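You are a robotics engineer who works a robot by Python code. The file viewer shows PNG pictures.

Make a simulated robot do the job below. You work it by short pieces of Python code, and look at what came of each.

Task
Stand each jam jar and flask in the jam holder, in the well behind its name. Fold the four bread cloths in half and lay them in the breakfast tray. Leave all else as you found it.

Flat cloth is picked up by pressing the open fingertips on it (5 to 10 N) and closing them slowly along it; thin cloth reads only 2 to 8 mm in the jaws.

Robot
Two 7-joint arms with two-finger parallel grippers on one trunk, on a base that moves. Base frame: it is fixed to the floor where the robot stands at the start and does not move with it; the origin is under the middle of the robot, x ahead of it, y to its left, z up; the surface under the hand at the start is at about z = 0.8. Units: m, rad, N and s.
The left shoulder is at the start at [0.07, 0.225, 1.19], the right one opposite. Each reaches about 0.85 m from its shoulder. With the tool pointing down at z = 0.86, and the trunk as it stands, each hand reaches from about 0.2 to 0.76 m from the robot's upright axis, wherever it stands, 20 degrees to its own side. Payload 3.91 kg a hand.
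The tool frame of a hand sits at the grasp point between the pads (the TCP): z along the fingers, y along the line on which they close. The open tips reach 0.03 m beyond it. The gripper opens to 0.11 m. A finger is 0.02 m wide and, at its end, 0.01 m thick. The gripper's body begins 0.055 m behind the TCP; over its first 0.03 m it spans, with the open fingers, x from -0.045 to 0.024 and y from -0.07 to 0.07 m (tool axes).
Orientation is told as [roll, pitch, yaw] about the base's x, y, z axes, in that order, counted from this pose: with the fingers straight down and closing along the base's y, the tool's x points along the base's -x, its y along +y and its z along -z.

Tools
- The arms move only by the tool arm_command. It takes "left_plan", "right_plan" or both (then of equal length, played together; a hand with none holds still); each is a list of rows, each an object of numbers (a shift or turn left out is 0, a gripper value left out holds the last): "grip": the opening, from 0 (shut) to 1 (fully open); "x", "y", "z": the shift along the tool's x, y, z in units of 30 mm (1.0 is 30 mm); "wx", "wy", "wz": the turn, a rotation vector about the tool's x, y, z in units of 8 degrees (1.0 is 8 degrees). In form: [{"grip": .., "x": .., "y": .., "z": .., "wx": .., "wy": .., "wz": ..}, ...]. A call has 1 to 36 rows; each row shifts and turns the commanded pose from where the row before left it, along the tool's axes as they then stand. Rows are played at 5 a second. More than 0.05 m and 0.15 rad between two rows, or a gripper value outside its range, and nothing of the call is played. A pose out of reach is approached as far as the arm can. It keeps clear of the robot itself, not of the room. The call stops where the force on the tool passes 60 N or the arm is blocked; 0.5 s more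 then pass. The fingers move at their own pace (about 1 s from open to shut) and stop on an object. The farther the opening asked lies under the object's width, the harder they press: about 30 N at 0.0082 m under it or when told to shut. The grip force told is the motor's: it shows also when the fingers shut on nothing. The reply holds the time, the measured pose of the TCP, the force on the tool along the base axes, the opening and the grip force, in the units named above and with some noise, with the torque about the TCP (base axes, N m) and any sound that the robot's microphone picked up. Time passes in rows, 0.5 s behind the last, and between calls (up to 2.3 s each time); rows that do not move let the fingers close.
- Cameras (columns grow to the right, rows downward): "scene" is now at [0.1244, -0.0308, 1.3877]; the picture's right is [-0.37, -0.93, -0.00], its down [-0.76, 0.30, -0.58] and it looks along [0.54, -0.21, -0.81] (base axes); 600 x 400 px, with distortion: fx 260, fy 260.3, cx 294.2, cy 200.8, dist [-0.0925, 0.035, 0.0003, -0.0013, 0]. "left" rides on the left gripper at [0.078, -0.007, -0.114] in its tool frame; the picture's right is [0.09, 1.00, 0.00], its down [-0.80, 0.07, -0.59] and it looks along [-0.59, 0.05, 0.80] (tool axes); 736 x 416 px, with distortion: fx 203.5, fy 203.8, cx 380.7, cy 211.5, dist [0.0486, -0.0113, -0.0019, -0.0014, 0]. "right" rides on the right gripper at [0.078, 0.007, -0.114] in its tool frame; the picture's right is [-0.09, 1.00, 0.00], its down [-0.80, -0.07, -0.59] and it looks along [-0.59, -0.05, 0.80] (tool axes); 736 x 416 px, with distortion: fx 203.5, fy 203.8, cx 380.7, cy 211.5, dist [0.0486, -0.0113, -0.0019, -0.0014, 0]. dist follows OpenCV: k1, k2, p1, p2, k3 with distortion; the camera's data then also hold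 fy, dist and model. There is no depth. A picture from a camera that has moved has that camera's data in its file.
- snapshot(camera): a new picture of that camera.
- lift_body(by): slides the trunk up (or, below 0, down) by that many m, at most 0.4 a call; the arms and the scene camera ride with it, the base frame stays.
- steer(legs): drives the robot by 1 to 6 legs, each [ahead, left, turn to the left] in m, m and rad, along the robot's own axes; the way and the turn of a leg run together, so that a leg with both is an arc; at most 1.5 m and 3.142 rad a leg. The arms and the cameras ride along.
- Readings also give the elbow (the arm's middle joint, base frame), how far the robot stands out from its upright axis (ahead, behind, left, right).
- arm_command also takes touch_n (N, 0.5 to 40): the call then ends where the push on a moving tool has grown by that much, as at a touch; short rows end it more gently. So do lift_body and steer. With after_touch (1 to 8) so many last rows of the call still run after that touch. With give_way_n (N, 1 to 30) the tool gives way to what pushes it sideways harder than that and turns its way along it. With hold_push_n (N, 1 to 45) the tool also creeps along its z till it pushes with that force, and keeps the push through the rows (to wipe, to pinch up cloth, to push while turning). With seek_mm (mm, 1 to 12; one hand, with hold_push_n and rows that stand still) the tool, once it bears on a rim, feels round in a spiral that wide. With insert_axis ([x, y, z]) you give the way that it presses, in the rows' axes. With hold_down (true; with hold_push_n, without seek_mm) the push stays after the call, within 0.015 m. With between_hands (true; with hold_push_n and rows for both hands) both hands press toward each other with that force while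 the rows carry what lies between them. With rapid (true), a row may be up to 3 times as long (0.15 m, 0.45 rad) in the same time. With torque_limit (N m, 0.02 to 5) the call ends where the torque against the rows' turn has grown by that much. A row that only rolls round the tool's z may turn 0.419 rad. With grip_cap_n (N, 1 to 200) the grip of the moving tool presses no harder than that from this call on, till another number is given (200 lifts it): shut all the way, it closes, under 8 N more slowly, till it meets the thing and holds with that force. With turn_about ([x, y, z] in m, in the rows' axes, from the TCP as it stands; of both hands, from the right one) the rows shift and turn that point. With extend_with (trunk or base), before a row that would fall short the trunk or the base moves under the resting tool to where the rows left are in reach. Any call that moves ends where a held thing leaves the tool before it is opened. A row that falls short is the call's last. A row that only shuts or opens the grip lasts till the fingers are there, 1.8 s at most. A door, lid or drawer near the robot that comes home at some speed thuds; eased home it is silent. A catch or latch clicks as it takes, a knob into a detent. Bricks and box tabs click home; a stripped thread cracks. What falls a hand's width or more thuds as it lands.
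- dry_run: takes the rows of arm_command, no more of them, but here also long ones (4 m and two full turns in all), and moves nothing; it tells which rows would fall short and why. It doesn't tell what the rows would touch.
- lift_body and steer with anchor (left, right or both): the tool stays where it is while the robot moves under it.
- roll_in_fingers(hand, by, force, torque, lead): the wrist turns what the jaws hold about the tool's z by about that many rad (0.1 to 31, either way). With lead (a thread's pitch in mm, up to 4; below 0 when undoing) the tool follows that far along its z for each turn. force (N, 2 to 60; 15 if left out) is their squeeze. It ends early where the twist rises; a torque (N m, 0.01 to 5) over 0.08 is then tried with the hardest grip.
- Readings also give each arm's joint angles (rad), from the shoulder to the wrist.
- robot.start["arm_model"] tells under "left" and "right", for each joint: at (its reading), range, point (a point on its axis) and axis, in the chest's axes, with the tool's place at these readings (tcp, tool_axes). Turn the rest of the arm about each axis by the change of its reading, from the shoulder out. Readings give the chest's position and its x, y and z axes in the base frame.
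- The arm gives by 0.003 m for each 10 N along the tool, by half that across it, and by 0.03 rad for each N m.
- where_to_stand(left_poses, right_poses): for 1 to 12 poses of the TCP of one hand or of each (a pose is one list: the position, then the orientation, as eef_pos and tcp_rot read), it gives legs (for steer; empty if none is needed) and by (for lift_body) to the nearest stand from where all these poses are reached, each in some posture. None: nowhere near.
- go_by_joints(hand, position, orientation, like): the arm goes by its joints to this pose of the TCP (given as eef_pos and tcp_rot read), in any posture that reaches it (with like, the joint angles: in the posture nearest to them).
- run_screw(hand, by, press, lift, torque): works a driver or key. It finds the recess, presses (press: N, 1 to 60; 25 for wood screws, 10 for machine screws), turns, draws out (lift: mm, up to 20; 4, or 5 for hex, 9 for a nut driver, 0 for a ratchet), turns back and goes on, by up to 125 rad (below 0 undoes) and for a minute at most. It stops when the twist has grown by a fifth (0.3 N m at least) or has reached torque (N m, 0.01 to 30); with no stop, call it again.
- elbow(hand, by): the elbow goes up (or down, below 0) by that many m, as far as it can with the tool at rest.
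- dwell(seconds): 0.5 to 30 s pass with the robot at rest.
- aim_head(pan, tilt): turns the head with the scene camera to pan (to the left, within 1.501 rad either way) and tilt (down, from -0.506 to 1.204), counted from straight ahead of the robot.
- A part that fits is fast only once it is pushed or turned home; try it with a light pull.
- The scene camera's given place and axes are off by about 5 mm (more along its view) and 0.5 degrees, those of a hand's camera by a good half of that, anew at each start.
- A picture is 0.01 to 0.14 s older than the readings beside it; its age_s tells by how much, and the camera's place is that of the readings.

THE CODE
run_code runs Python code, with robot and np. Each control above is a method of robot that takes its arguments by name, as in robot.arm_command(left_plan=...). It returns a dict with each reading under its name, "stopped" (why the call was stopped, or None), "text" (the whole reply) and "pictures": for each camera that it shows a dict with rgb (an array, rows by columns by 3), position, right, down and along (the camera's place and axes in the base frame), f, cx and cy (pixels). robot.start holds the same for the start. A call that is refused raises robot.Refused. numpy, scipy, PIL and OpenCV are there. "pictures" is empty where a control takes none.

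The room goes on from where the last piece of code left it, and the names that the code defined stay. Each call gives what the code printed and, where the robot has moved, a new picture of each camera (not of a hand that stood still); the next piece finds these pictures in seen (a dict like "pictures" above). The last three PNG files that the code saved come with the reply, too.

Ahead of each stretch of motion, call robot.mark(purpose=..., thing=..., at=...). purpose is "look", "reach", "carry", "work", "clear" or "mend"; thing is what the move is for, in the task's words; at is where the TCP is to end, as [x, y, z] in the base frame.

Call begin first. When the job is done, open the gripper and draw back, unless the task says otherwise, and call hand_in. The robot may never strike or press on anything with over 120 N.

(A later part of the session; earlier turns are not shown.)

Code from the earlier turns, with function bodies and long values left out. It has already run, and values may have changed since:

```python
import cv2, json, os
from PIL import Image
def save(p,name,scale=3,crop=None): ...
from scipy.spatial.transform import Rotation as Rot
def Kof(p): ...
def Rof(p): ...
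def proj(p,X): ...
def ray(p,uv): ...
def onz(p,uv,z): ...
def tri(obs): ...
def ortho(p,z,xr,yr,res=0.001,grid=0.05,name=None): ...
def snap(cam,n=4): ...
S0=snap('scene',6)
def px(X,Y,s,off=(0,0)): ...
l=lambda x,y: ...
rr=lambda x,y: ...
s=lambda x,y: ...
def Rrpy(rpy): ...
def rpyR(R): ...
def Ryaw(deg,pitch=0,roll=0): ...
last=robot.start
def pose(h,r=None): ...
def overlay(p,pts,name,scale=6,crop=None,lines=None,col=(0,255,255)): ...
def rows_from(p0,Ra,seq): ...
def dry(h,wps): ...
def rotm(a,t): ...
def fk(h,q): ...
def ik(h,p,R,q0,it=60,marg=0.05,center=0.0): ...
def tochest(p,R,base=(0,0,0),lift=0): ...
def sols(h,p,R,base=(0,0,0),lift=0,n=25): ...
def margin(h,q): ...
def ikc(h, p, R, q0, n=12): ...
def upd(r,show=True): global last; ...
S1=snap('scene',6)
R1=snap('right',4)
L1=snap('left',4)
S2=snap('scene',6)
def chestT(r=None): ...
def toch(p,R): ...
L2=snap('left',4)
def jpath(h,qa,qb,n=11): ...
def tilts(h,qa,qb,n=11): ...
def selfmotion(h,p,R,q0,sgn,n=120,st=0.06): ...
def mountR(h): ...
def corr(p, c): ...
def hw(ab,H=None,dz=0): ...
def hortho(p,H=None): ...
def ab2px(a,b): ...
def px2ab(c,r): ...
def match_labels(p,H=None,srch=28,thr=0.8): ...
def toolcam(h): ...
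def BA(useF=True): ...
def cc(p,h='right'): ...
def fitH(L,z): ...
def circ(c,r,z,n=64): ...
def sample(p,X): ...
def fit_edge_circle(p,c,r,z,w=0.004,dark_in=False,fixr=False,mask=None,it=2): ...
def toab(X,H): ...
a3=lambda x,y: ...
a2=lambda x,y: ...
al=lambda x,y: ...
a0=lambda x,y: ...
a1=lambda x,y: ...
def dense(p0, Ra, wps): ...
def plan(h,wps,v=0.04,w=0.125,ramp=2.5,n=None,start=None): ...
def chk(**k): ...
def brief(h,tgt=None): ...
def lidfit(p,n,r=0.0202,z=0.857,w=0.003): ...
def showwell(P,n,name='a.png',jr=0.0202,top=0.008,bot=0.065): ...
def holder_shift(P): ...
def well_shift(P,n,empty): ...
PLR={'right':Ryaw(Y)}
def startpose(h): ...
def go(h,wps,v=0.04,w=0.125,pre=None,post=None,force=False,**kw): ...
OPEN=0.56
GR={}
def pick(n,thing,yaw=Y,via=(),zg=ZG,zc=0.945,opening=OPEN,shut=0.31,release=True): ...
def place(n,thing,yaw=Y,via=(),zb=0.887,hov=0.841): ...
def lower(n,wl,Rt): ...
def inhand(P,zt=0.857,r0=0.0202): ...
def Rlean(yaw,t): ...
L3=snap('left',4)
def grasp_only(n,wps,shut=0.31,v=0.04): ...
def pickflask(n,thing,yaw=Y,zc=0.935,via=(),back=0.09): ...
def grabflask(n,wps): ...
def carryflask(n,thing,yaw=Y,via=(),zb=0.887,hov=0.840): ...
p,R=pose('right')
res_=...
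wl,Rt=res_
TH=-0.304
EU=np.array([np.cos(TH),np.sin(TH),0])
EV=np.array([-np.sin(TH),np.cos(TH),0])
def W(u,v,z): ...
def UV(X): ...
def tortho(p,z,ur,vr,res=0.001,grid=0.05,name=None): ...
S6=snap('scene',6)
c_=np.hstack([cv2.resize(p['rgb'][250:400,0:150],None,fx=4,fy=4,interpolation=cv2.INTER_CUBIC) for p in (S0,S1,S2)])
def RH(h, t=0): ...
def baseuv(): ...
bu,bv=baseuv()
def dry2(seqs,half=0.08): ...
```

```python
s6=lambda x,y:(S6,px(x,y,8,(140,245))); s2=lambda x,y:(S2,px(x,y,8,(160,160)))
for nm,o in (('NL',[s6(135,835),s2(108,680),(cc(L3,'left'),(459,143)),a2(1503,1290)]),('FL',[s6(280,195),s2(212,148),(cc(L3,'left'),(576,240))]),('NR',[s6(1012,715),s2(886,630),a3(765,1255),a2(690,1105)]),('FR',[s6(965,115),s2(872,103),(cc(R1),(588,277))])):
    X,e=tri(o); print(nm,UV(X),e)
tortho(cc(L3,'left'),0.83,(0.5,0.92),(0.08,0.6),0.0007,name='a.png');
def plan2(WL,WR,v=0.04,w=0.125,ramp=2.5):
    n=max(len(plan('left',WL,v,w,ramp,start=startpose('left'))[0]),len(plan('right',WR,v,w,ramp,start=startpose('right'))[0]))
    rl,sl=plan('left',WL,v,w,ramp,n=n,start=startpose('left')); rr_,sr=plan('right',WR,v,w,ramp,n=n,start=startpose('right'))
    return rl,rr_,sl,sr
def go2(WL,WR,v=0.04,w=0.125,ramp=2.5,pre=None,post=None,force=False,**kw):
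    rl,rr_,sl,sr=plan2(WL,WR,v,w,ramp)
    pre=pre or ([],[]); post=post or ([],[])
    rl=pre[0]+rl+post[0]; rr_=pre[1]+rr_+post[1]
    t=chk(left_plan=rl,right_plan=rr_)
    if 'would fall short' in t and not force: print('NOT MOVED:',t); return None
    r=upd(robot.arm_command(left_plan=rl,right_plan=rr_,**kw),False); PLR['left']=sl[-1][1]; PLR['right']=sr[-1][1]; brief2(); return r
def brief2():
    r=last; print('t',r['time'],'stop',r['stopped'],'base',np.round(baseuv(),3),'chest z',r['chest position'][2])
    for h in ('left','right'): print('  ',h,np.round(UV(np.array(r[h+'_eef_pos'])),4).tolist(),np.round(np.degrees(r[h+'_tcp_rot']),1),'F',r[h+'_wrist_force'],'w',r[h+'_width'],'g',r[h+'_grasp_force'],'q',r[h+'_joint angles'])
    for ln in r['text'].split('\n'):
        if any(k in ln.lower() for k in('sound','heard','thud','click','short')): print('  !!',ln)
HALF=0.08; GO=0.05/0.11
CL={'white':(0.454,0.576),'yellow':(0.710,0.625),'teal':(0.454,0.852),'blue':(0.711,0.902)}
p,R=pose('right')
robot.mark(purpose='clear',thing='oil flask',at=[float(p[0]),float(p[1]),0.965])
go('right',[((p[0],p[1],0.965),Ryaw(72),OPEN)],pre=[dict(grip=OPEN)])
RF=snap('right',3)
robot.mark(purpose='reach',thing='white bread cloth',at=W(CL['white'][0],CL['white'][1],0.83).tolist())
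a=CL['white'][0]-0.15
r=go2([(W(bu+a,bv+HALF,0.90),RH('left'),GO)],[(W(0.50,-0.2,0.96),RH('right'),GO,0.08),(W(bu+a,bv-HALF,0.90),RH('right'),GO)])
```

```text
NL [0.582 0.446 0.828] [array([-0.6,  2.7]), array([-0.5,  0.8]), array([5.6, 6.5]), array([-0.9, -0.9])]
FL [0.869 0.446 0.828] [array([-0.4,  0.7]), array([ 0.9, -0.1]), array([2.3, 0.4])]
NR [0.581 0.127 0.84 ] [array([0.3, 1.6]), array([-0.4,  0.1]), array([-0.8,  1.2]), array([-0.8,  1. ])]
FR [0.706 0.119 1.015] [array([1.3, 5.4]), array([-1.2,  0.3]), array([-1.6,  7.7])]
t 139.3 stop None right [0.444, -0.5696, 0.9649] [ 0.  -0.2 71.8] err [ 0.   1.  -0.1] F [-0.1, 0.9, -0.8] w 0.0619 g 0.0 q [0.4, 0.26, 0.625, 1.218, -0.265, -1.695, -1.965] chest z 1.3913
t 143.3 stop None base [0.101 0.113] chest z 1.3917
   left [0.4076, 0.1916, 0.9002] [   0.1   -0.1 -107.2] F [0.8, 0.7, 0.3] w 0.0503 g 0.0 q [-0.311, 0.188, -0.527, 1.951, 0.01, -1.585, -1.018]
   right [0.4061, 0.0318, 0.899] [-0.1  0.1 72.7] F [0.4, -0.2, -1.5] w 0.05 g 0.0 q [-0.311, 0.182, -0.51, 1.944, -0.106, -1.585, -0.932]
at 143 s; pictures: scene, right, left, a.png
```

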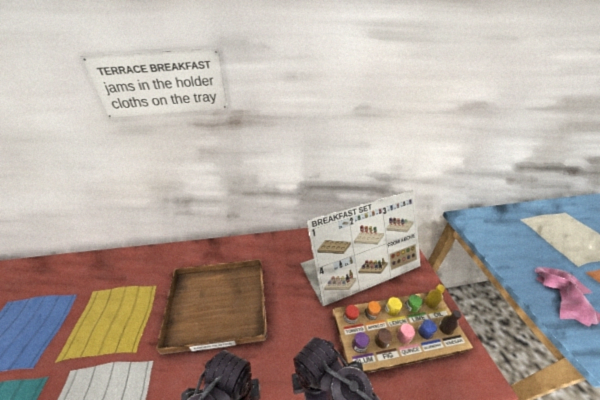

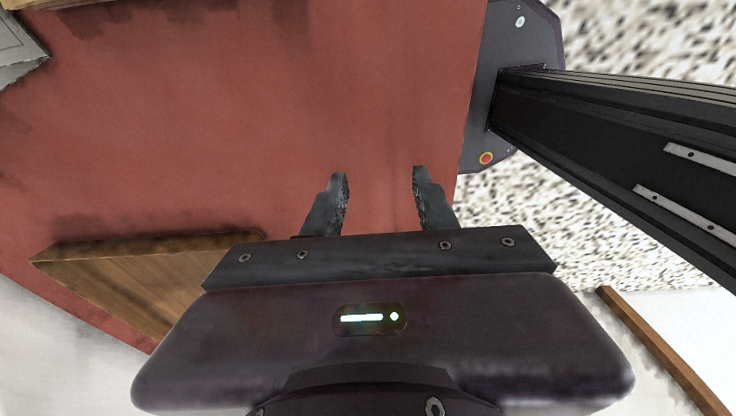

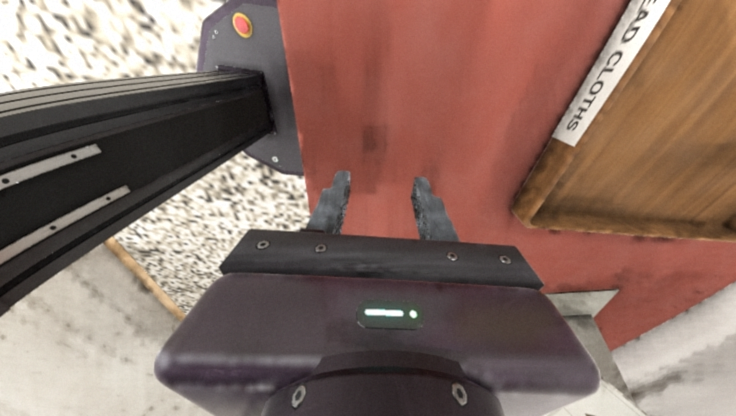

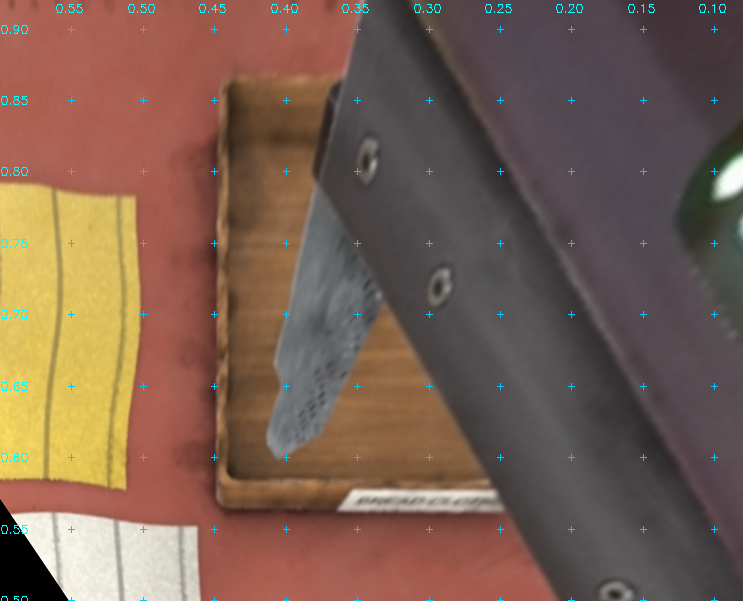

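```python
S7=snap('scene',6); save(S7,'a.png',8,(320,270,490,385)); L4=snap('left',3)
def drive(u,v):
    bu,bv=baseuv(); c,A=chestT(); hd=np.arctan2(A[1,0],A[0,0]); d=W(u-bu,v-bv,0); dth=TH-hd
    r=upd(robot.steer(legs=[[float(d@A[:,0]),float(d@A[:,1]),float(dth) if abs(dth)>0.008 else 0.0]]),False); brief2()
    for h in ('left','right'): PLR[h]=pose(h)[1]
    return r
drive(0.15,CL['white'][1])
r=upd(robot.aim_head(pan=0.0,tilt=1.0),False)
LW=snap('left',3); RW=snap('right',3)
im=np.hstack([tortho(cc(LW,'left'),0.802,(0.30,0.62),(0.42,0.74),0.0005),tortho(cc(RW),0.802,(0.30,0.62),(0.42,0.74),0.0005)]); Image.fromarray(im).save('b.png')
```

```text
t 146.4 stop None base [0.149 0.569] chest z 1.3917
   left [0.4552, 0.6491, 0.9003] [   0.1   -0.1 -107. ] F [-0.1, 0.6, 1.0] w 0.0503 g 0.1 q [-0.312, 0.188, -0.527, 1.951, 0.01, -1.585, -1.018]
   right [0.4538, 0.4891, 0.899] [-0.1  0.  72.9] F [0.0, 1.4, -0.5] w 0.05 g 0.1 q [-0.312, 0.183, -0.51, 1.946, -0.106, -1.585, -0.932]
at 148 s; pictures: scene, right, left, a.png, b.png
```

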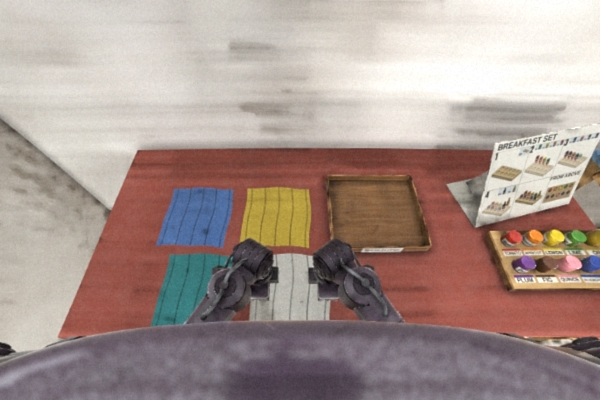

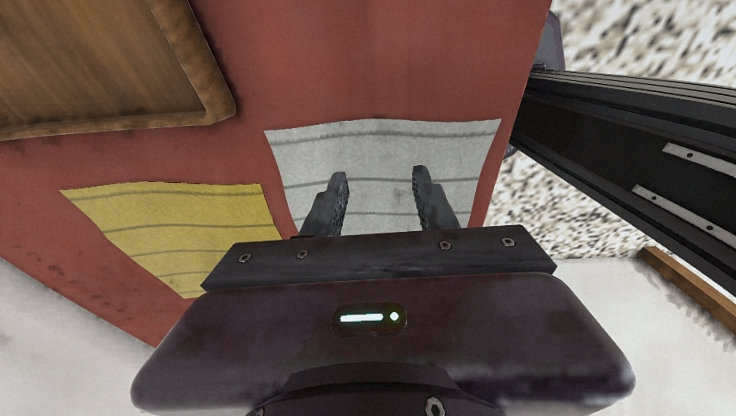

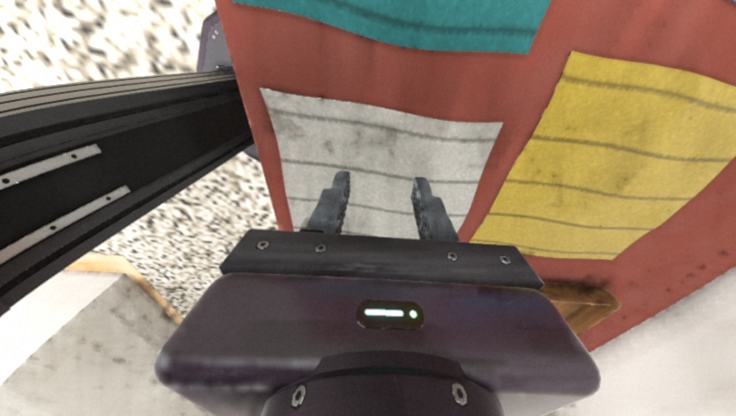

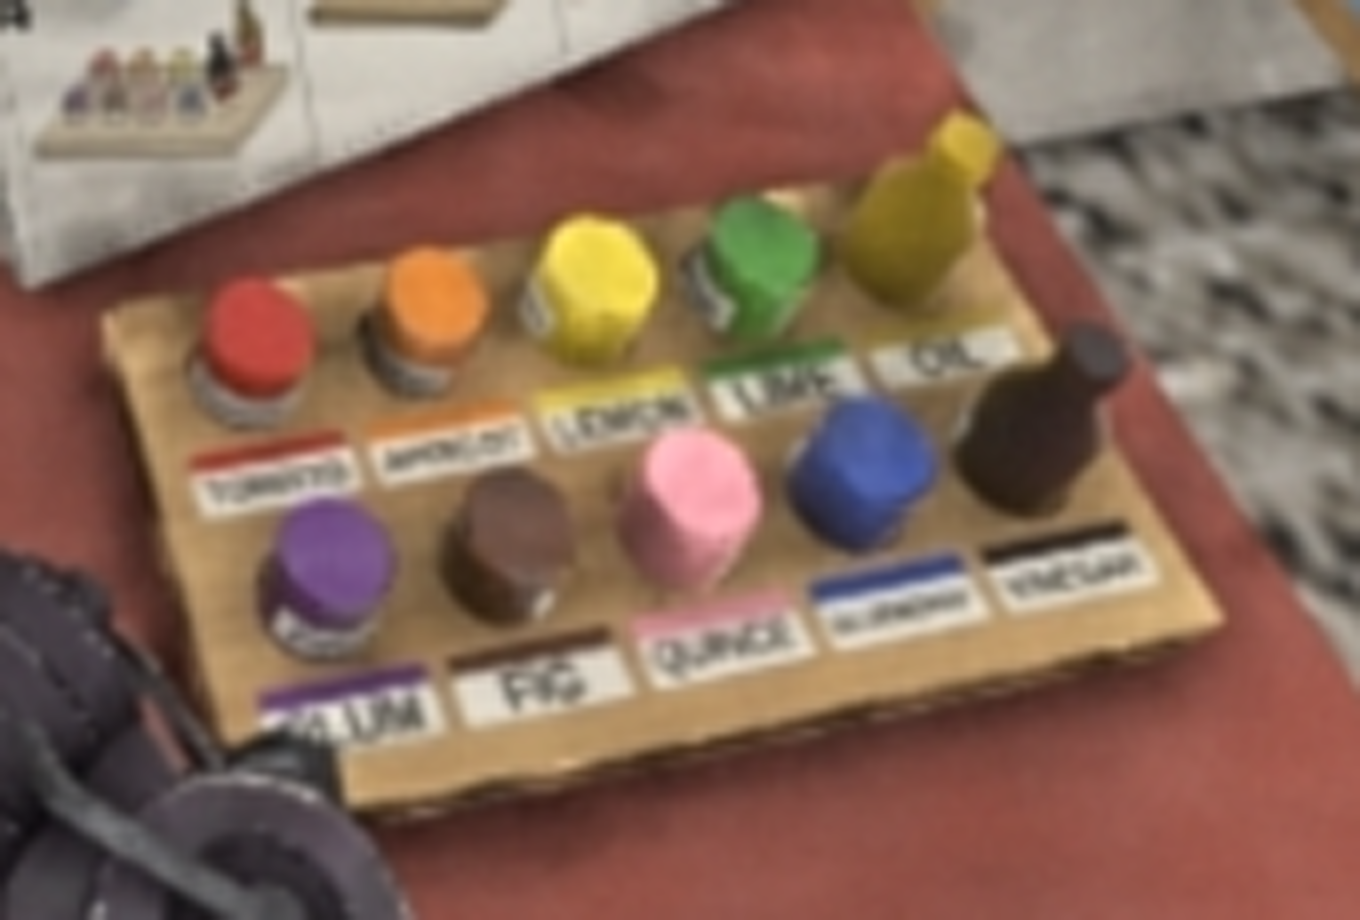

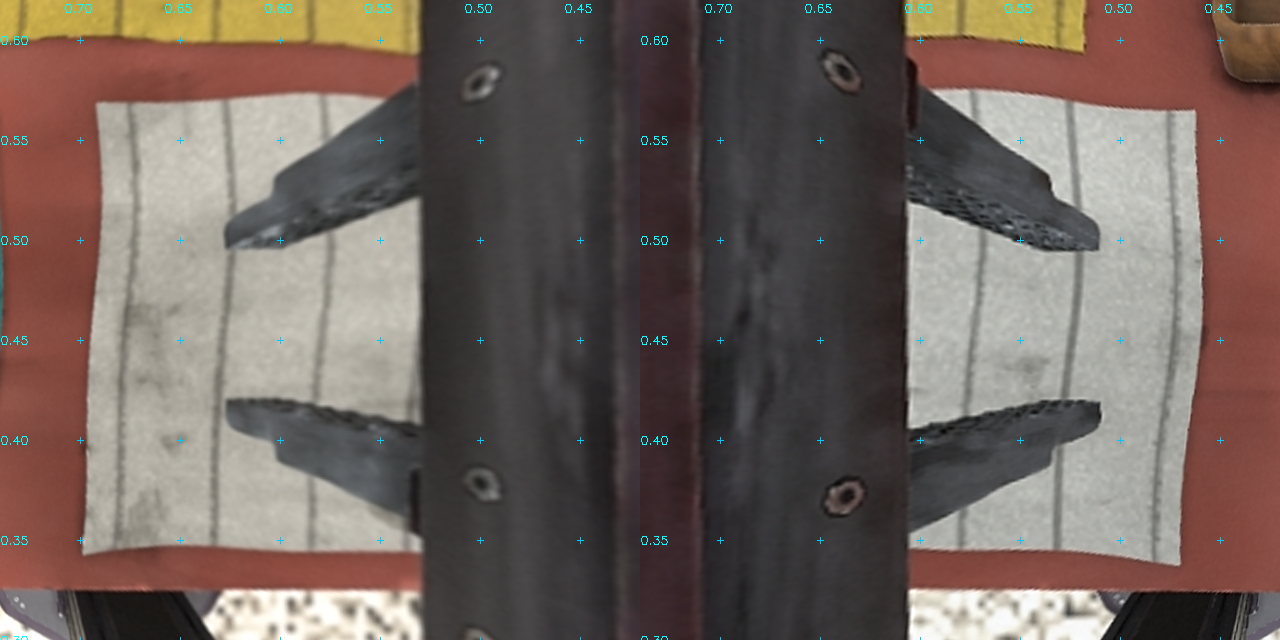

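```python
def pinch(uL,vL,uR,vR,z=0.835,F=7,op=0.05,nclose=8,wait=5,via=None):
    WL=[(W(uL,vL,z+0.02),RH('left'),op/0.11,0.015),(W(uL,vL,z),RH('left'),op/0.11)]; WR=[(W(uR,vR,z+0.02),RH('right'),op/0.11,0.015),(W(uR,vR,z),RH('right'),op/0.11)]
    if go2(WL,WR,v=0.03) is None: return None
    rows=[dict(grip=op/0.11)]*wait+[dict(grip=float(g)) for g in np.linspace(op/0.11,0,nclose+1)[1:]]+[dict(grip=0.0)]*2
    r=upd(robot.arm_command(left_plan=rows,right_plan=rows,hold_push_n=F),False); brief2(); return r
r=pinch(0.458,0.658,0.4545,0.498)
```

```text
t 148.9 stop None base [0.149 0.572] chest z 1.3917
   left [0.4578, 0.6576, 0.835] [   0.    -0.1 -107.5] F [1.7, 1.1, -0.1] w 0.0503 g 0.1 q [-0.295, 0.168, -0.499, 1.751, -0.012, -1.41, -1.035]
   right [0.4541, 0.4981, 0.8345] [ 0.1  0.2 72.5] F [-0.4, -1.3, -0.4] w 0.05 g 0.0 q [-0.258, 0.187, -0.559, 1.731, -0.094, -1.417, -0.892]
t 153.3 stop stopped in row 10 (right hand): the held thing left the tool; the commanded pose is now the measured one base [0.149 0.572] chest z 1.3916
   left [0.4583, 0.6573, 0.8316] [   0.1    0.  -107.5] F [0.0, 0.9, 1.5] w 0.0173 g 0.3 q [-0.29, 0.168, -0.503, 1.738, -0.012, -1.401, -1.031]
   right [0.4554, 0.4987, 0.8319] [ 0.   0.1 72.4] F [-2.0, -0.6, -0.6] w 0.018 g 0.2 q [-0.253, 0.183, -0.559, 1.719, -0.096, -1.41, -0.888]
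at 153 s; pictures: scene, right, left
```

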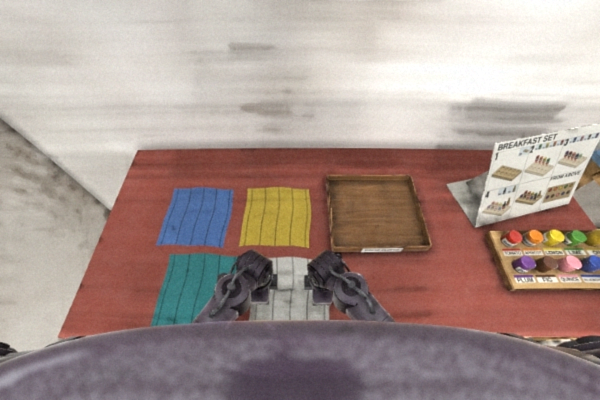

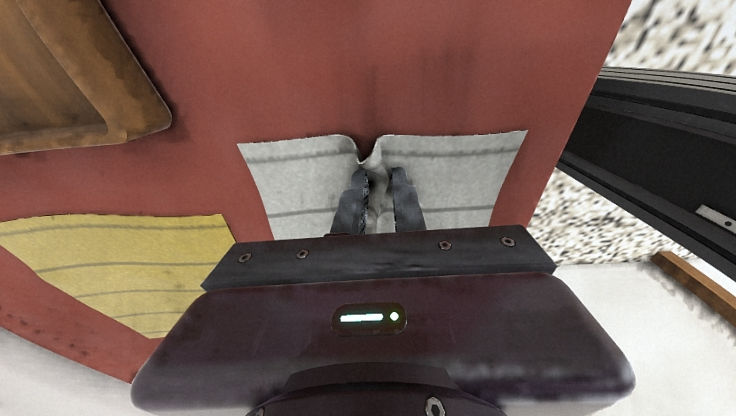

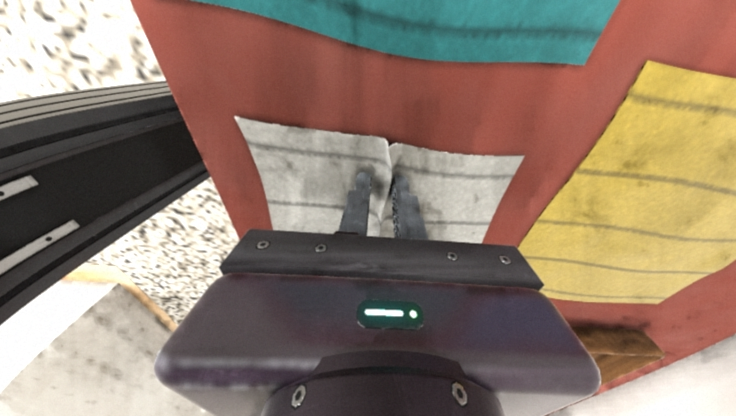

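```python
rows=[dict(grip=0.0)]*2
r=upd(robot.arm_command(left_plan=rows,right_plan=rows,hold_push_n=5),False); brief2()
a=snap('left',2); b=snap('right',2)
Image.fromarray(np.hstack([cv2.resize(p['rgb'][90:250,220:540],None,fx=3,fy=3,interpolation=cv2.INTER_CUBIC) for p in (a,b)])).save('a.png')
```

```text
t 154.4 stop None base [0.148 0.572] chest z 1.3918
   left [0.4584, 0.6571, 0.8314] [   0.1    0.  -107.5] F [0.7, 1.2, 6.5] w 0.0022 g 30.2 q [-0.286, 0.168, -0.503, 1.733, -0.012, -1.4, -1.031]
   right [0.4552, 0.4991, 0.8318] [ 0.   0.2 72.4] F [-0.9, -1.1, 5.8] w 0.0024 g 29.9 q [-0.25, 0.182, -0.56, 1.716, -0.096, -1.41, -0.887]
at 154 s; pictures: scene, right, left, a.png
```

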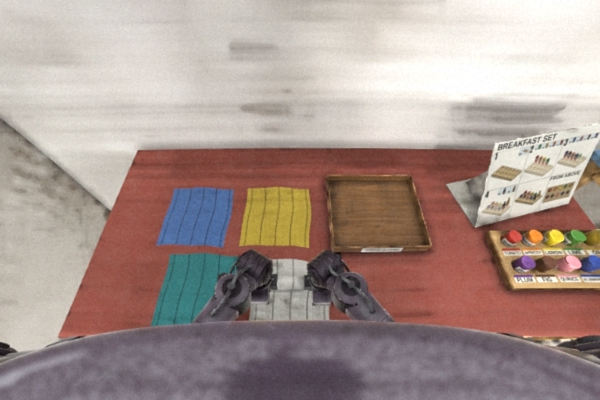

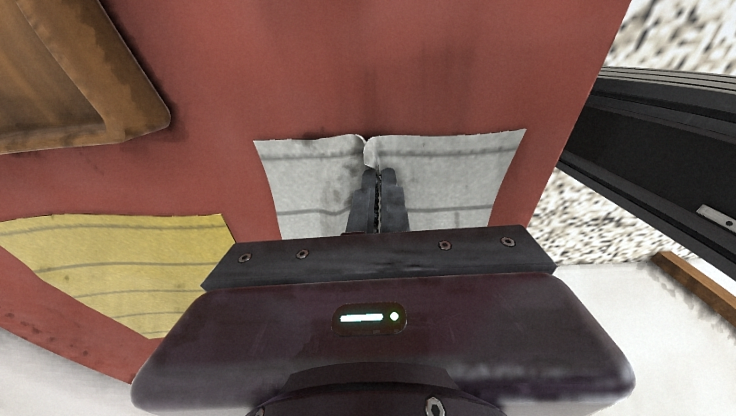

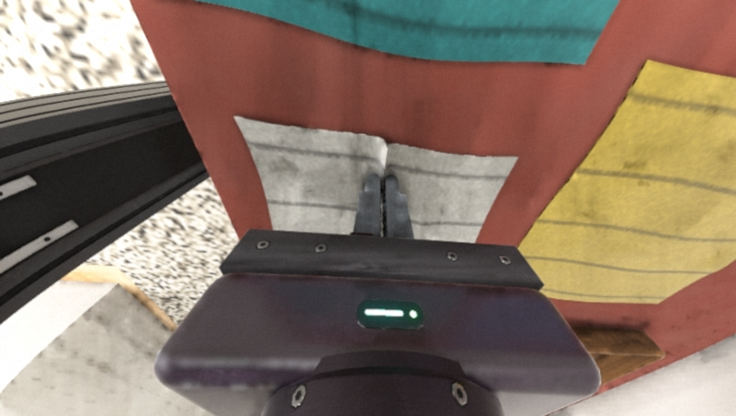

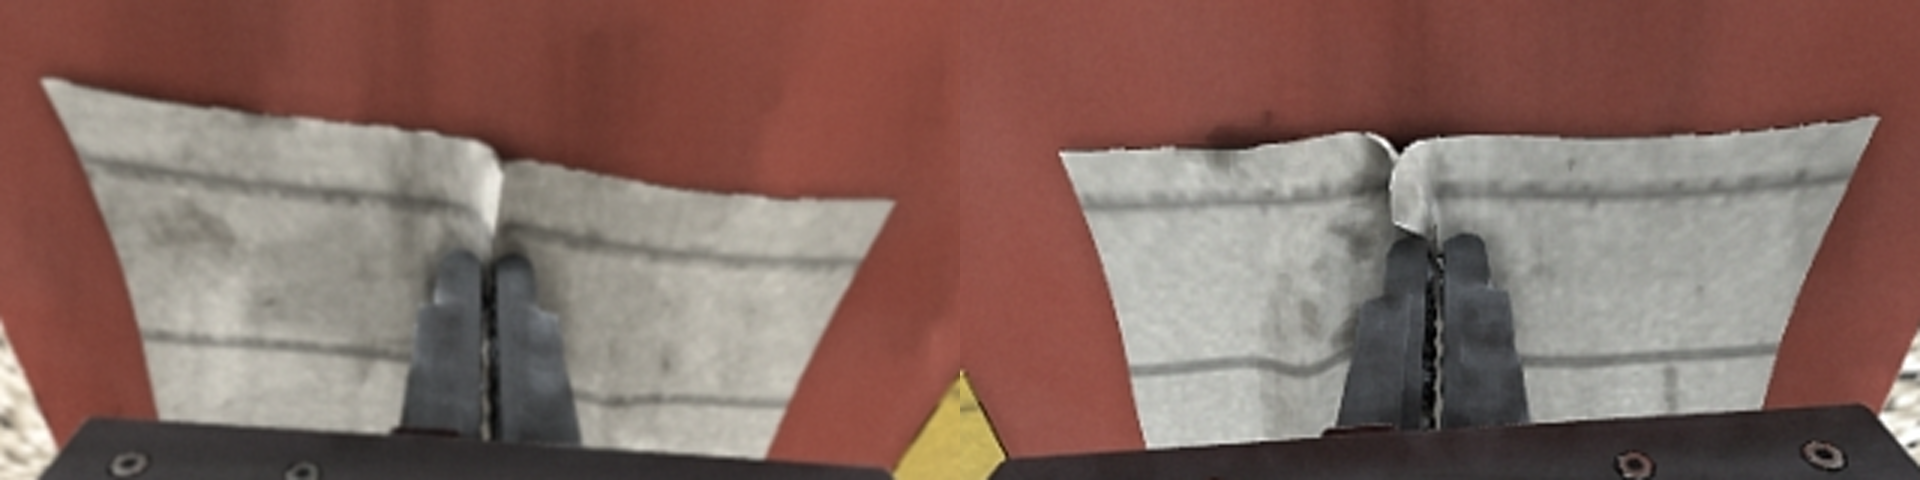

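```python
def twoortho(a,b,uc,vc,z=0.802,name='a.png',h=0.16):
    im=np.hstack([tortho(cc(a,'left'),z,(uc-h,uc+h),(vc-0.02,vc+0.18),0.0004),tortho(cc(b),z,(uc-h,uc+h),(vc-0.18,vc+0.02),0.0004)])
    if name: Image.fromarray(im).save(name)
    return im
twoortho(a,b,0.456,0.578)
pl,pr=UV(pose('left')[0]),UV(pose('right')[0])
robot.mark(purpose='work',thing='white bread cloth, folded in half',at=W(0.456,0.578,0.97).tolist())
r=go2([(W(pl[0],pl[1],0.97),RH('left'),None)],[(W(pr[0],pr[1],0.97),RH('right'),None)],v=0.022)
a=snap('left',2); b=snap('right',2)
Image.fromarray(np.hstack([cv2.resize(p['rgb'][60:250,270:490],None,fx=4,fy=4,interpolation=cv2.INTER_CUBIC) for p in (a,b)])).save('b.png')
```

```text
t 156.7 stop None base [0.149 0.572] chest z 1.3917
   left [0.4586, 0.6579, 0.9684] [   0.    -0.1 -107.5] F [-0.5, 0.2, 0.1] w 0.0022 g 29.7 q [-0.312, 0.162, -0.485, 2.133, -0.037, -1.78, -1.026]
   right [0.4548, 0.499, 0.9673] [ 0.   0.  72.4] F [1.1, -0.4, -1.1] w 0.0024 g 29.8 q [-0.298, 0.143, -0.515, 2.112, -0.129, -1.784, -0.911]
at 157 s; pictures: scene, right, left, a.png, b.png
```

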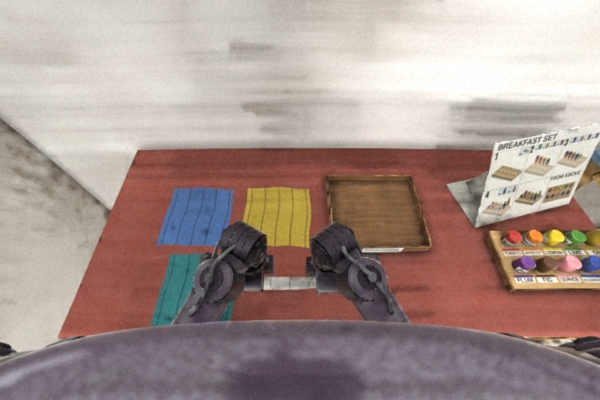

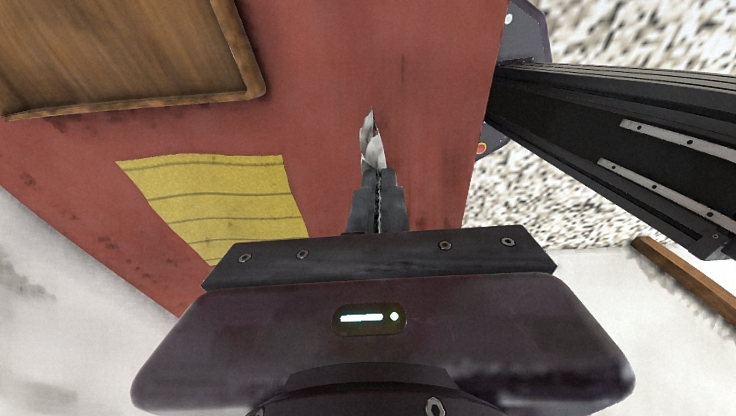

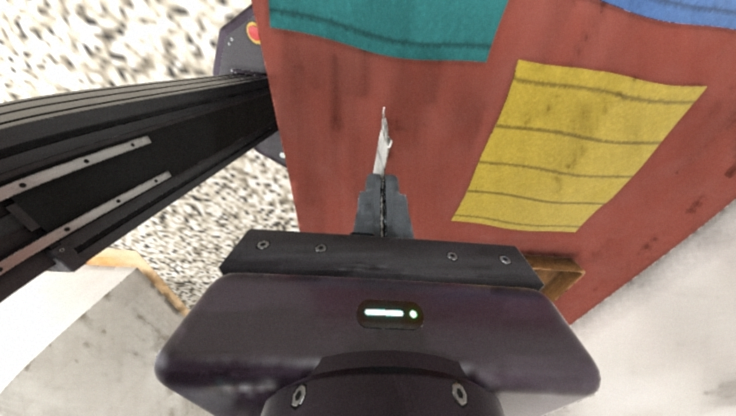

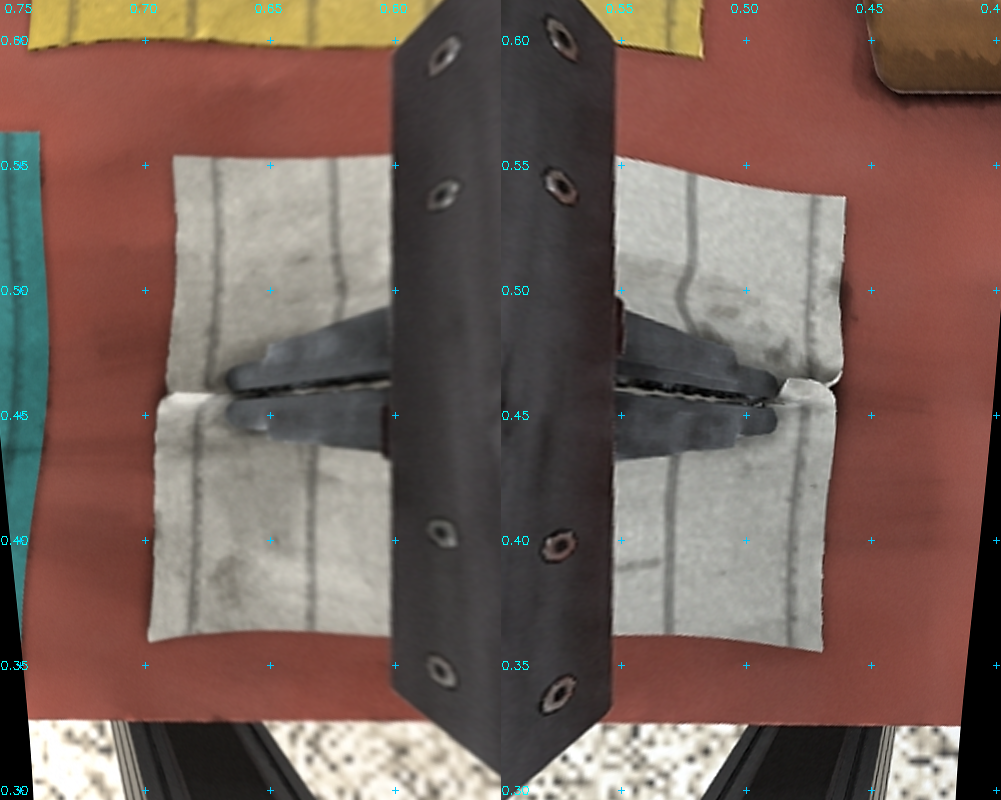

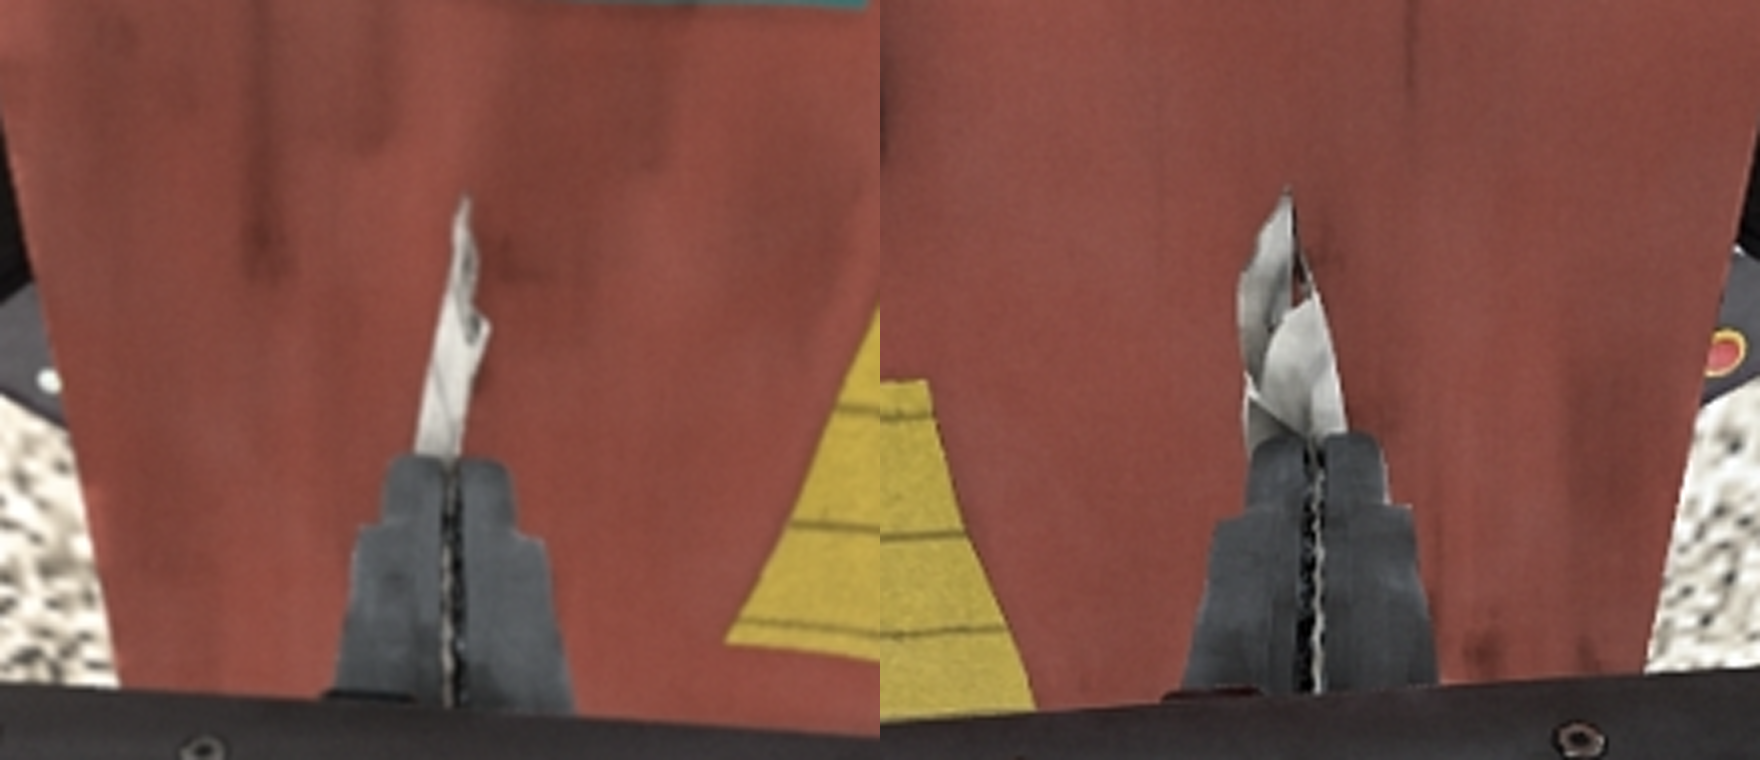

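```python
def tipwp(h,u,v,zt,t=0,g=None,b=0):
    R=RH(h,t); return (W(u,v,zt)-0.03*R[:,2],R,g,b)
def tips(h):
    p,R=pose(h); return UV(p+0.03*R[:,2])
def both(lst,vc,half=None,du=0.0):
    half=half or GR['half']
    return [[tipwp(h,e[0]+sg*du/2,vc+sg*half,*e[1:]) for e in lst] for h,sg in (('left',1),('right',-1))]
GR['half']=(tips('left')[1]-tips('right')[1])/2; vc=(tips('left')[1]+tips('right')[1])/2; print(GR['half'],vc)
VT=0.2875; ZT=0.807
robot.mark(purpose='carry',thing='white bread cloth',at=W(0.61,VT,0.848).tolist())
r=go2(*both([(0.55,0.955,5,None,0.05),(0.725,0.95,15)],vc),v=0.035)
if r is not None:
    drive(0.15,VT-(vc-baseuv()[1]))
```

```text
0.07943262735532236 0.5784470714212977
t 159.1 stop None base [0.152 0.572] chest z 1.3917
   left [0.7166, 0.6571, 0.9795] [  14.9    0.  -107.7] F [1.3, 1.9, 1.0] w 0.0022 g 30.0 q [0.309, -0.012, -0.342, 1.484, -0.099, -1.529, -1.134]
   right [0.7179, 0.4988, 0.9794] [-15.    0.   72.6] F [1.5, 0.1, -0.6] w 0.0024 g 30.1 q [0.335, -0.017, -0.372, 1.452, -0.173, -1.522, -1.026]
t 161.7 stop None base [0.15  0.281] chest z 1.3917
   left [0.7141, 0.3663, 0.9792] [  14.9    0.1 -107.8] F [0.8, 0.4, -0.7] w 0.0022 g 30.1 q [0.307, -0.012, -0.34, 1.482, -0.099, -1.527, -1.134]
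   right [0.7151, 0.2072, 0.9797] [-15.   -0.1  72.6] F [-0.2, 0.7, -0.9] w 0.0024 g 30.4 q [0.333, -0.017, -0.37, 1.456, -0.175, -1.524, -1.028]
at 162 s; pictures: scene, right, left
```

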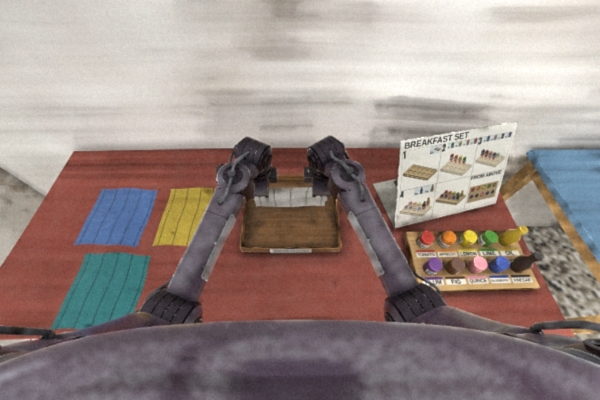

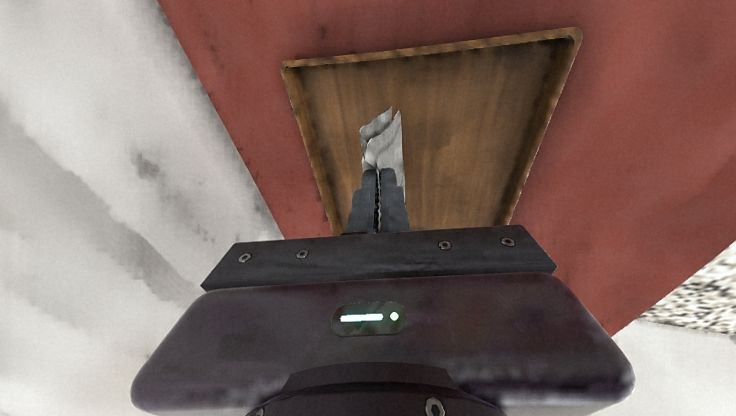

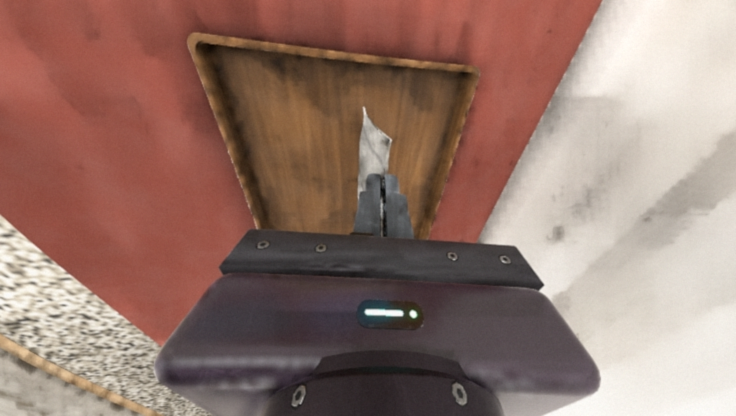

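```python
a=snap('left',2); b=snap('right',2)
im=np.hstack([tortho(cc(a,'left'),0.834,(0.55,0.90),(0.25,0.48),0.0005),tortho(cc(b),0.834,(0.55,0.90),(0.10,0.33),0.0005)]); Image.fromarray(im).save('b.png')
r=go2(*both([(0.729,0.916,17,None,0.012),(0.622,0.822,20)],VT),v=0.014,ramp=2)
a=snap('left',2); b=snap('right',2); twoortho(a,b,0.70,VT,z=0.811);
```

```text
t 165.3 stop None base [0.148 0.282] chest z 1.3917
   left [0.6114, 0.367, 0.8509] [  19.9   -0.1 -107.3] F [1.9, 1.8, 1.2] w 0.0022 g 29.8 q [0.024, 0.202, -0.593, 1.532, 0.049, -1.152, -0.99]
   right [0.6108, 0.2089, 0.8501] [-19.8   0.2  72.6] F [1.2, -0.3, -0.5] w 0.0024 g 29.1 q [0.08, 0.223, -0.677, 1.506, 0.005, -1.162, -0.871]
at 165 s; pictures: scene, right, left, b.png, a.png
```

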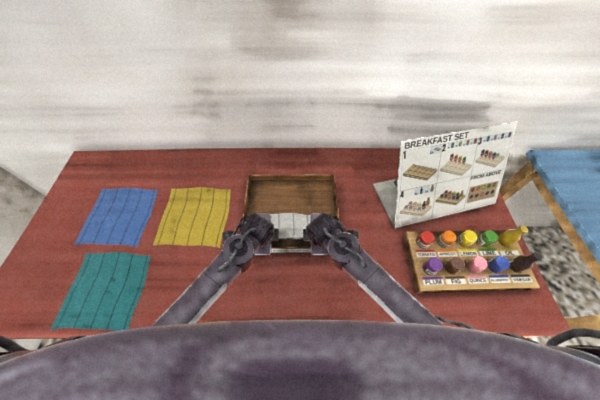

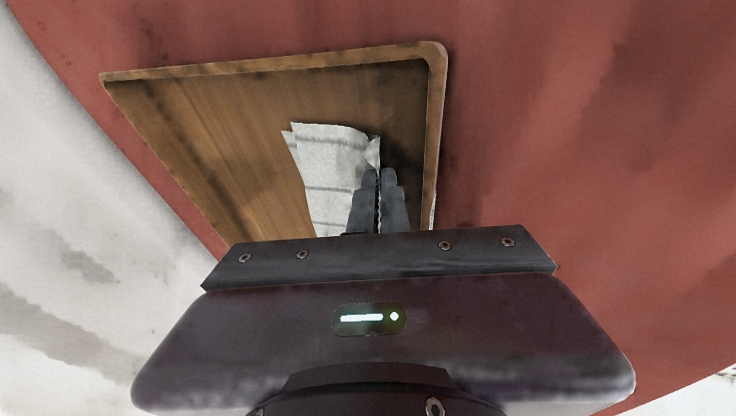

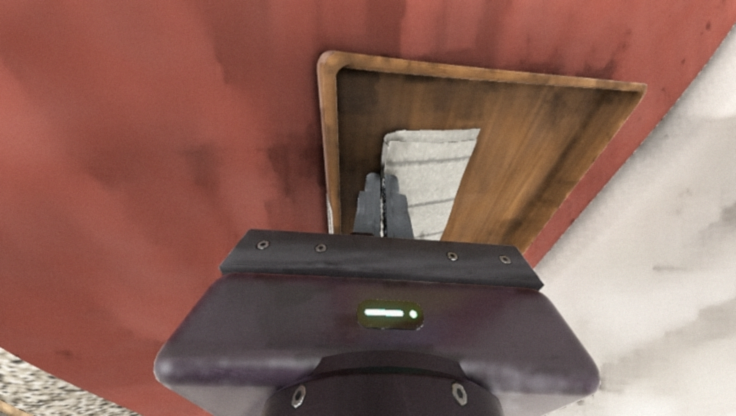

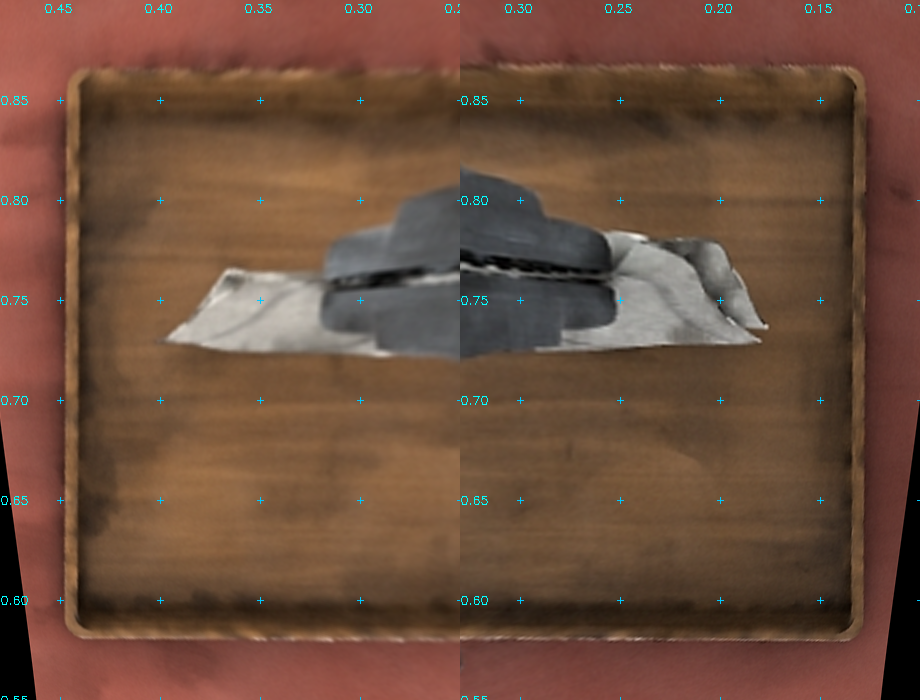

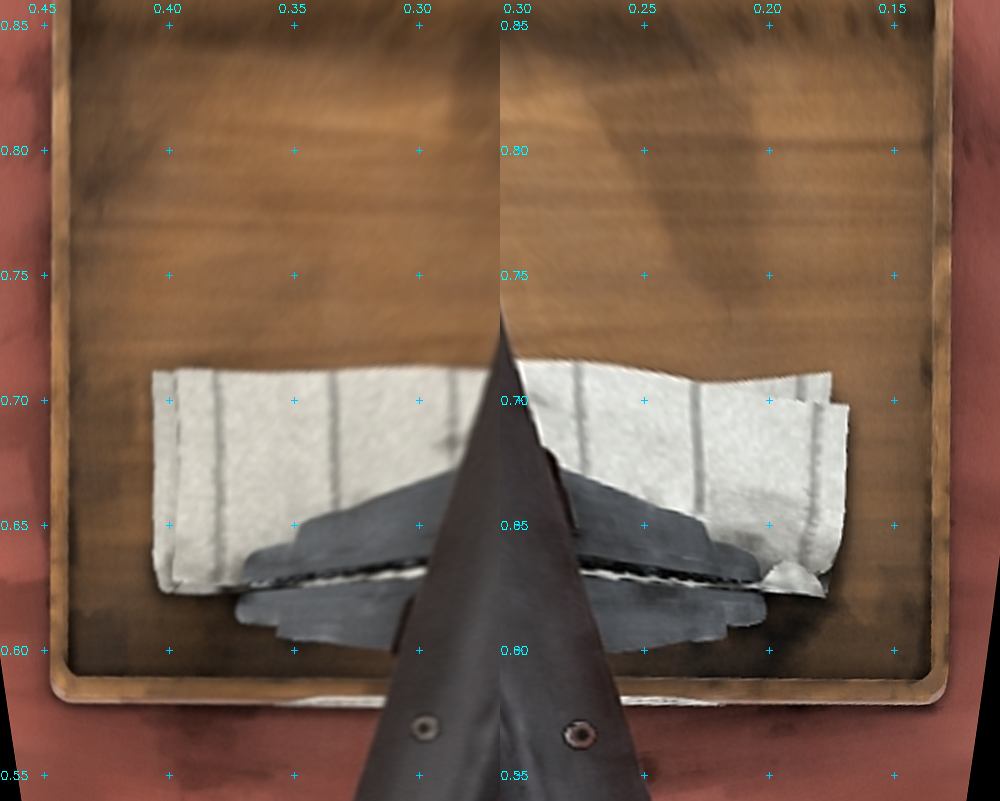

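```python
def release(unext,zup=0.885,t=20):
    tl=tips('left'); tr=tips('right'); u=(tl[0]+tr[0])/2; z=(tl[2]+tr[2])/2; vc=(tl[1]+tr[1])/2
    g1=0.018/0.11
    pre=[dict(grip=g1)]
    return go2(*both([(u-0.012,z+0.035,t,g1,0.012),(u-0.01,zup-0.005,t*0.7,GO,0.02),(unext,zup,0,GO)],vc,half=HALF),v=0.03,pre=(pre,pre))
robot.mark(purpose='clear',thing='white bread cloth',at=W(0.71,VT,0.915).tolist())
r=release(0.711)
a=snap('left',2); b=snap('right',2); twoortho(a,b,0.70,VT,z=0.811);
```

```text
t 168.2 stop None base [0.15  0.282] chest z 1.3917
   left [0.7104, 0.3684, 0.9149] [   0.2   -0.3 -107.6] F [1.2, -0.3, 0.0] w 0.0502 g 0.1 q [0.428, -0.105, -0.223, 1.127, -0.159, -1.557, -1.168]
   right [0.7111, 0.2083, 0.9161] [-0.2 -0.2 72.8] F [2.0, -1.0, 0.4] w 0.0503 g 0.2 q [0.452, -0.119, -0.248, 1.093, -0.223, -1.55, -1.079]
at 168 s; pictures: scene, right, left, a.png
```

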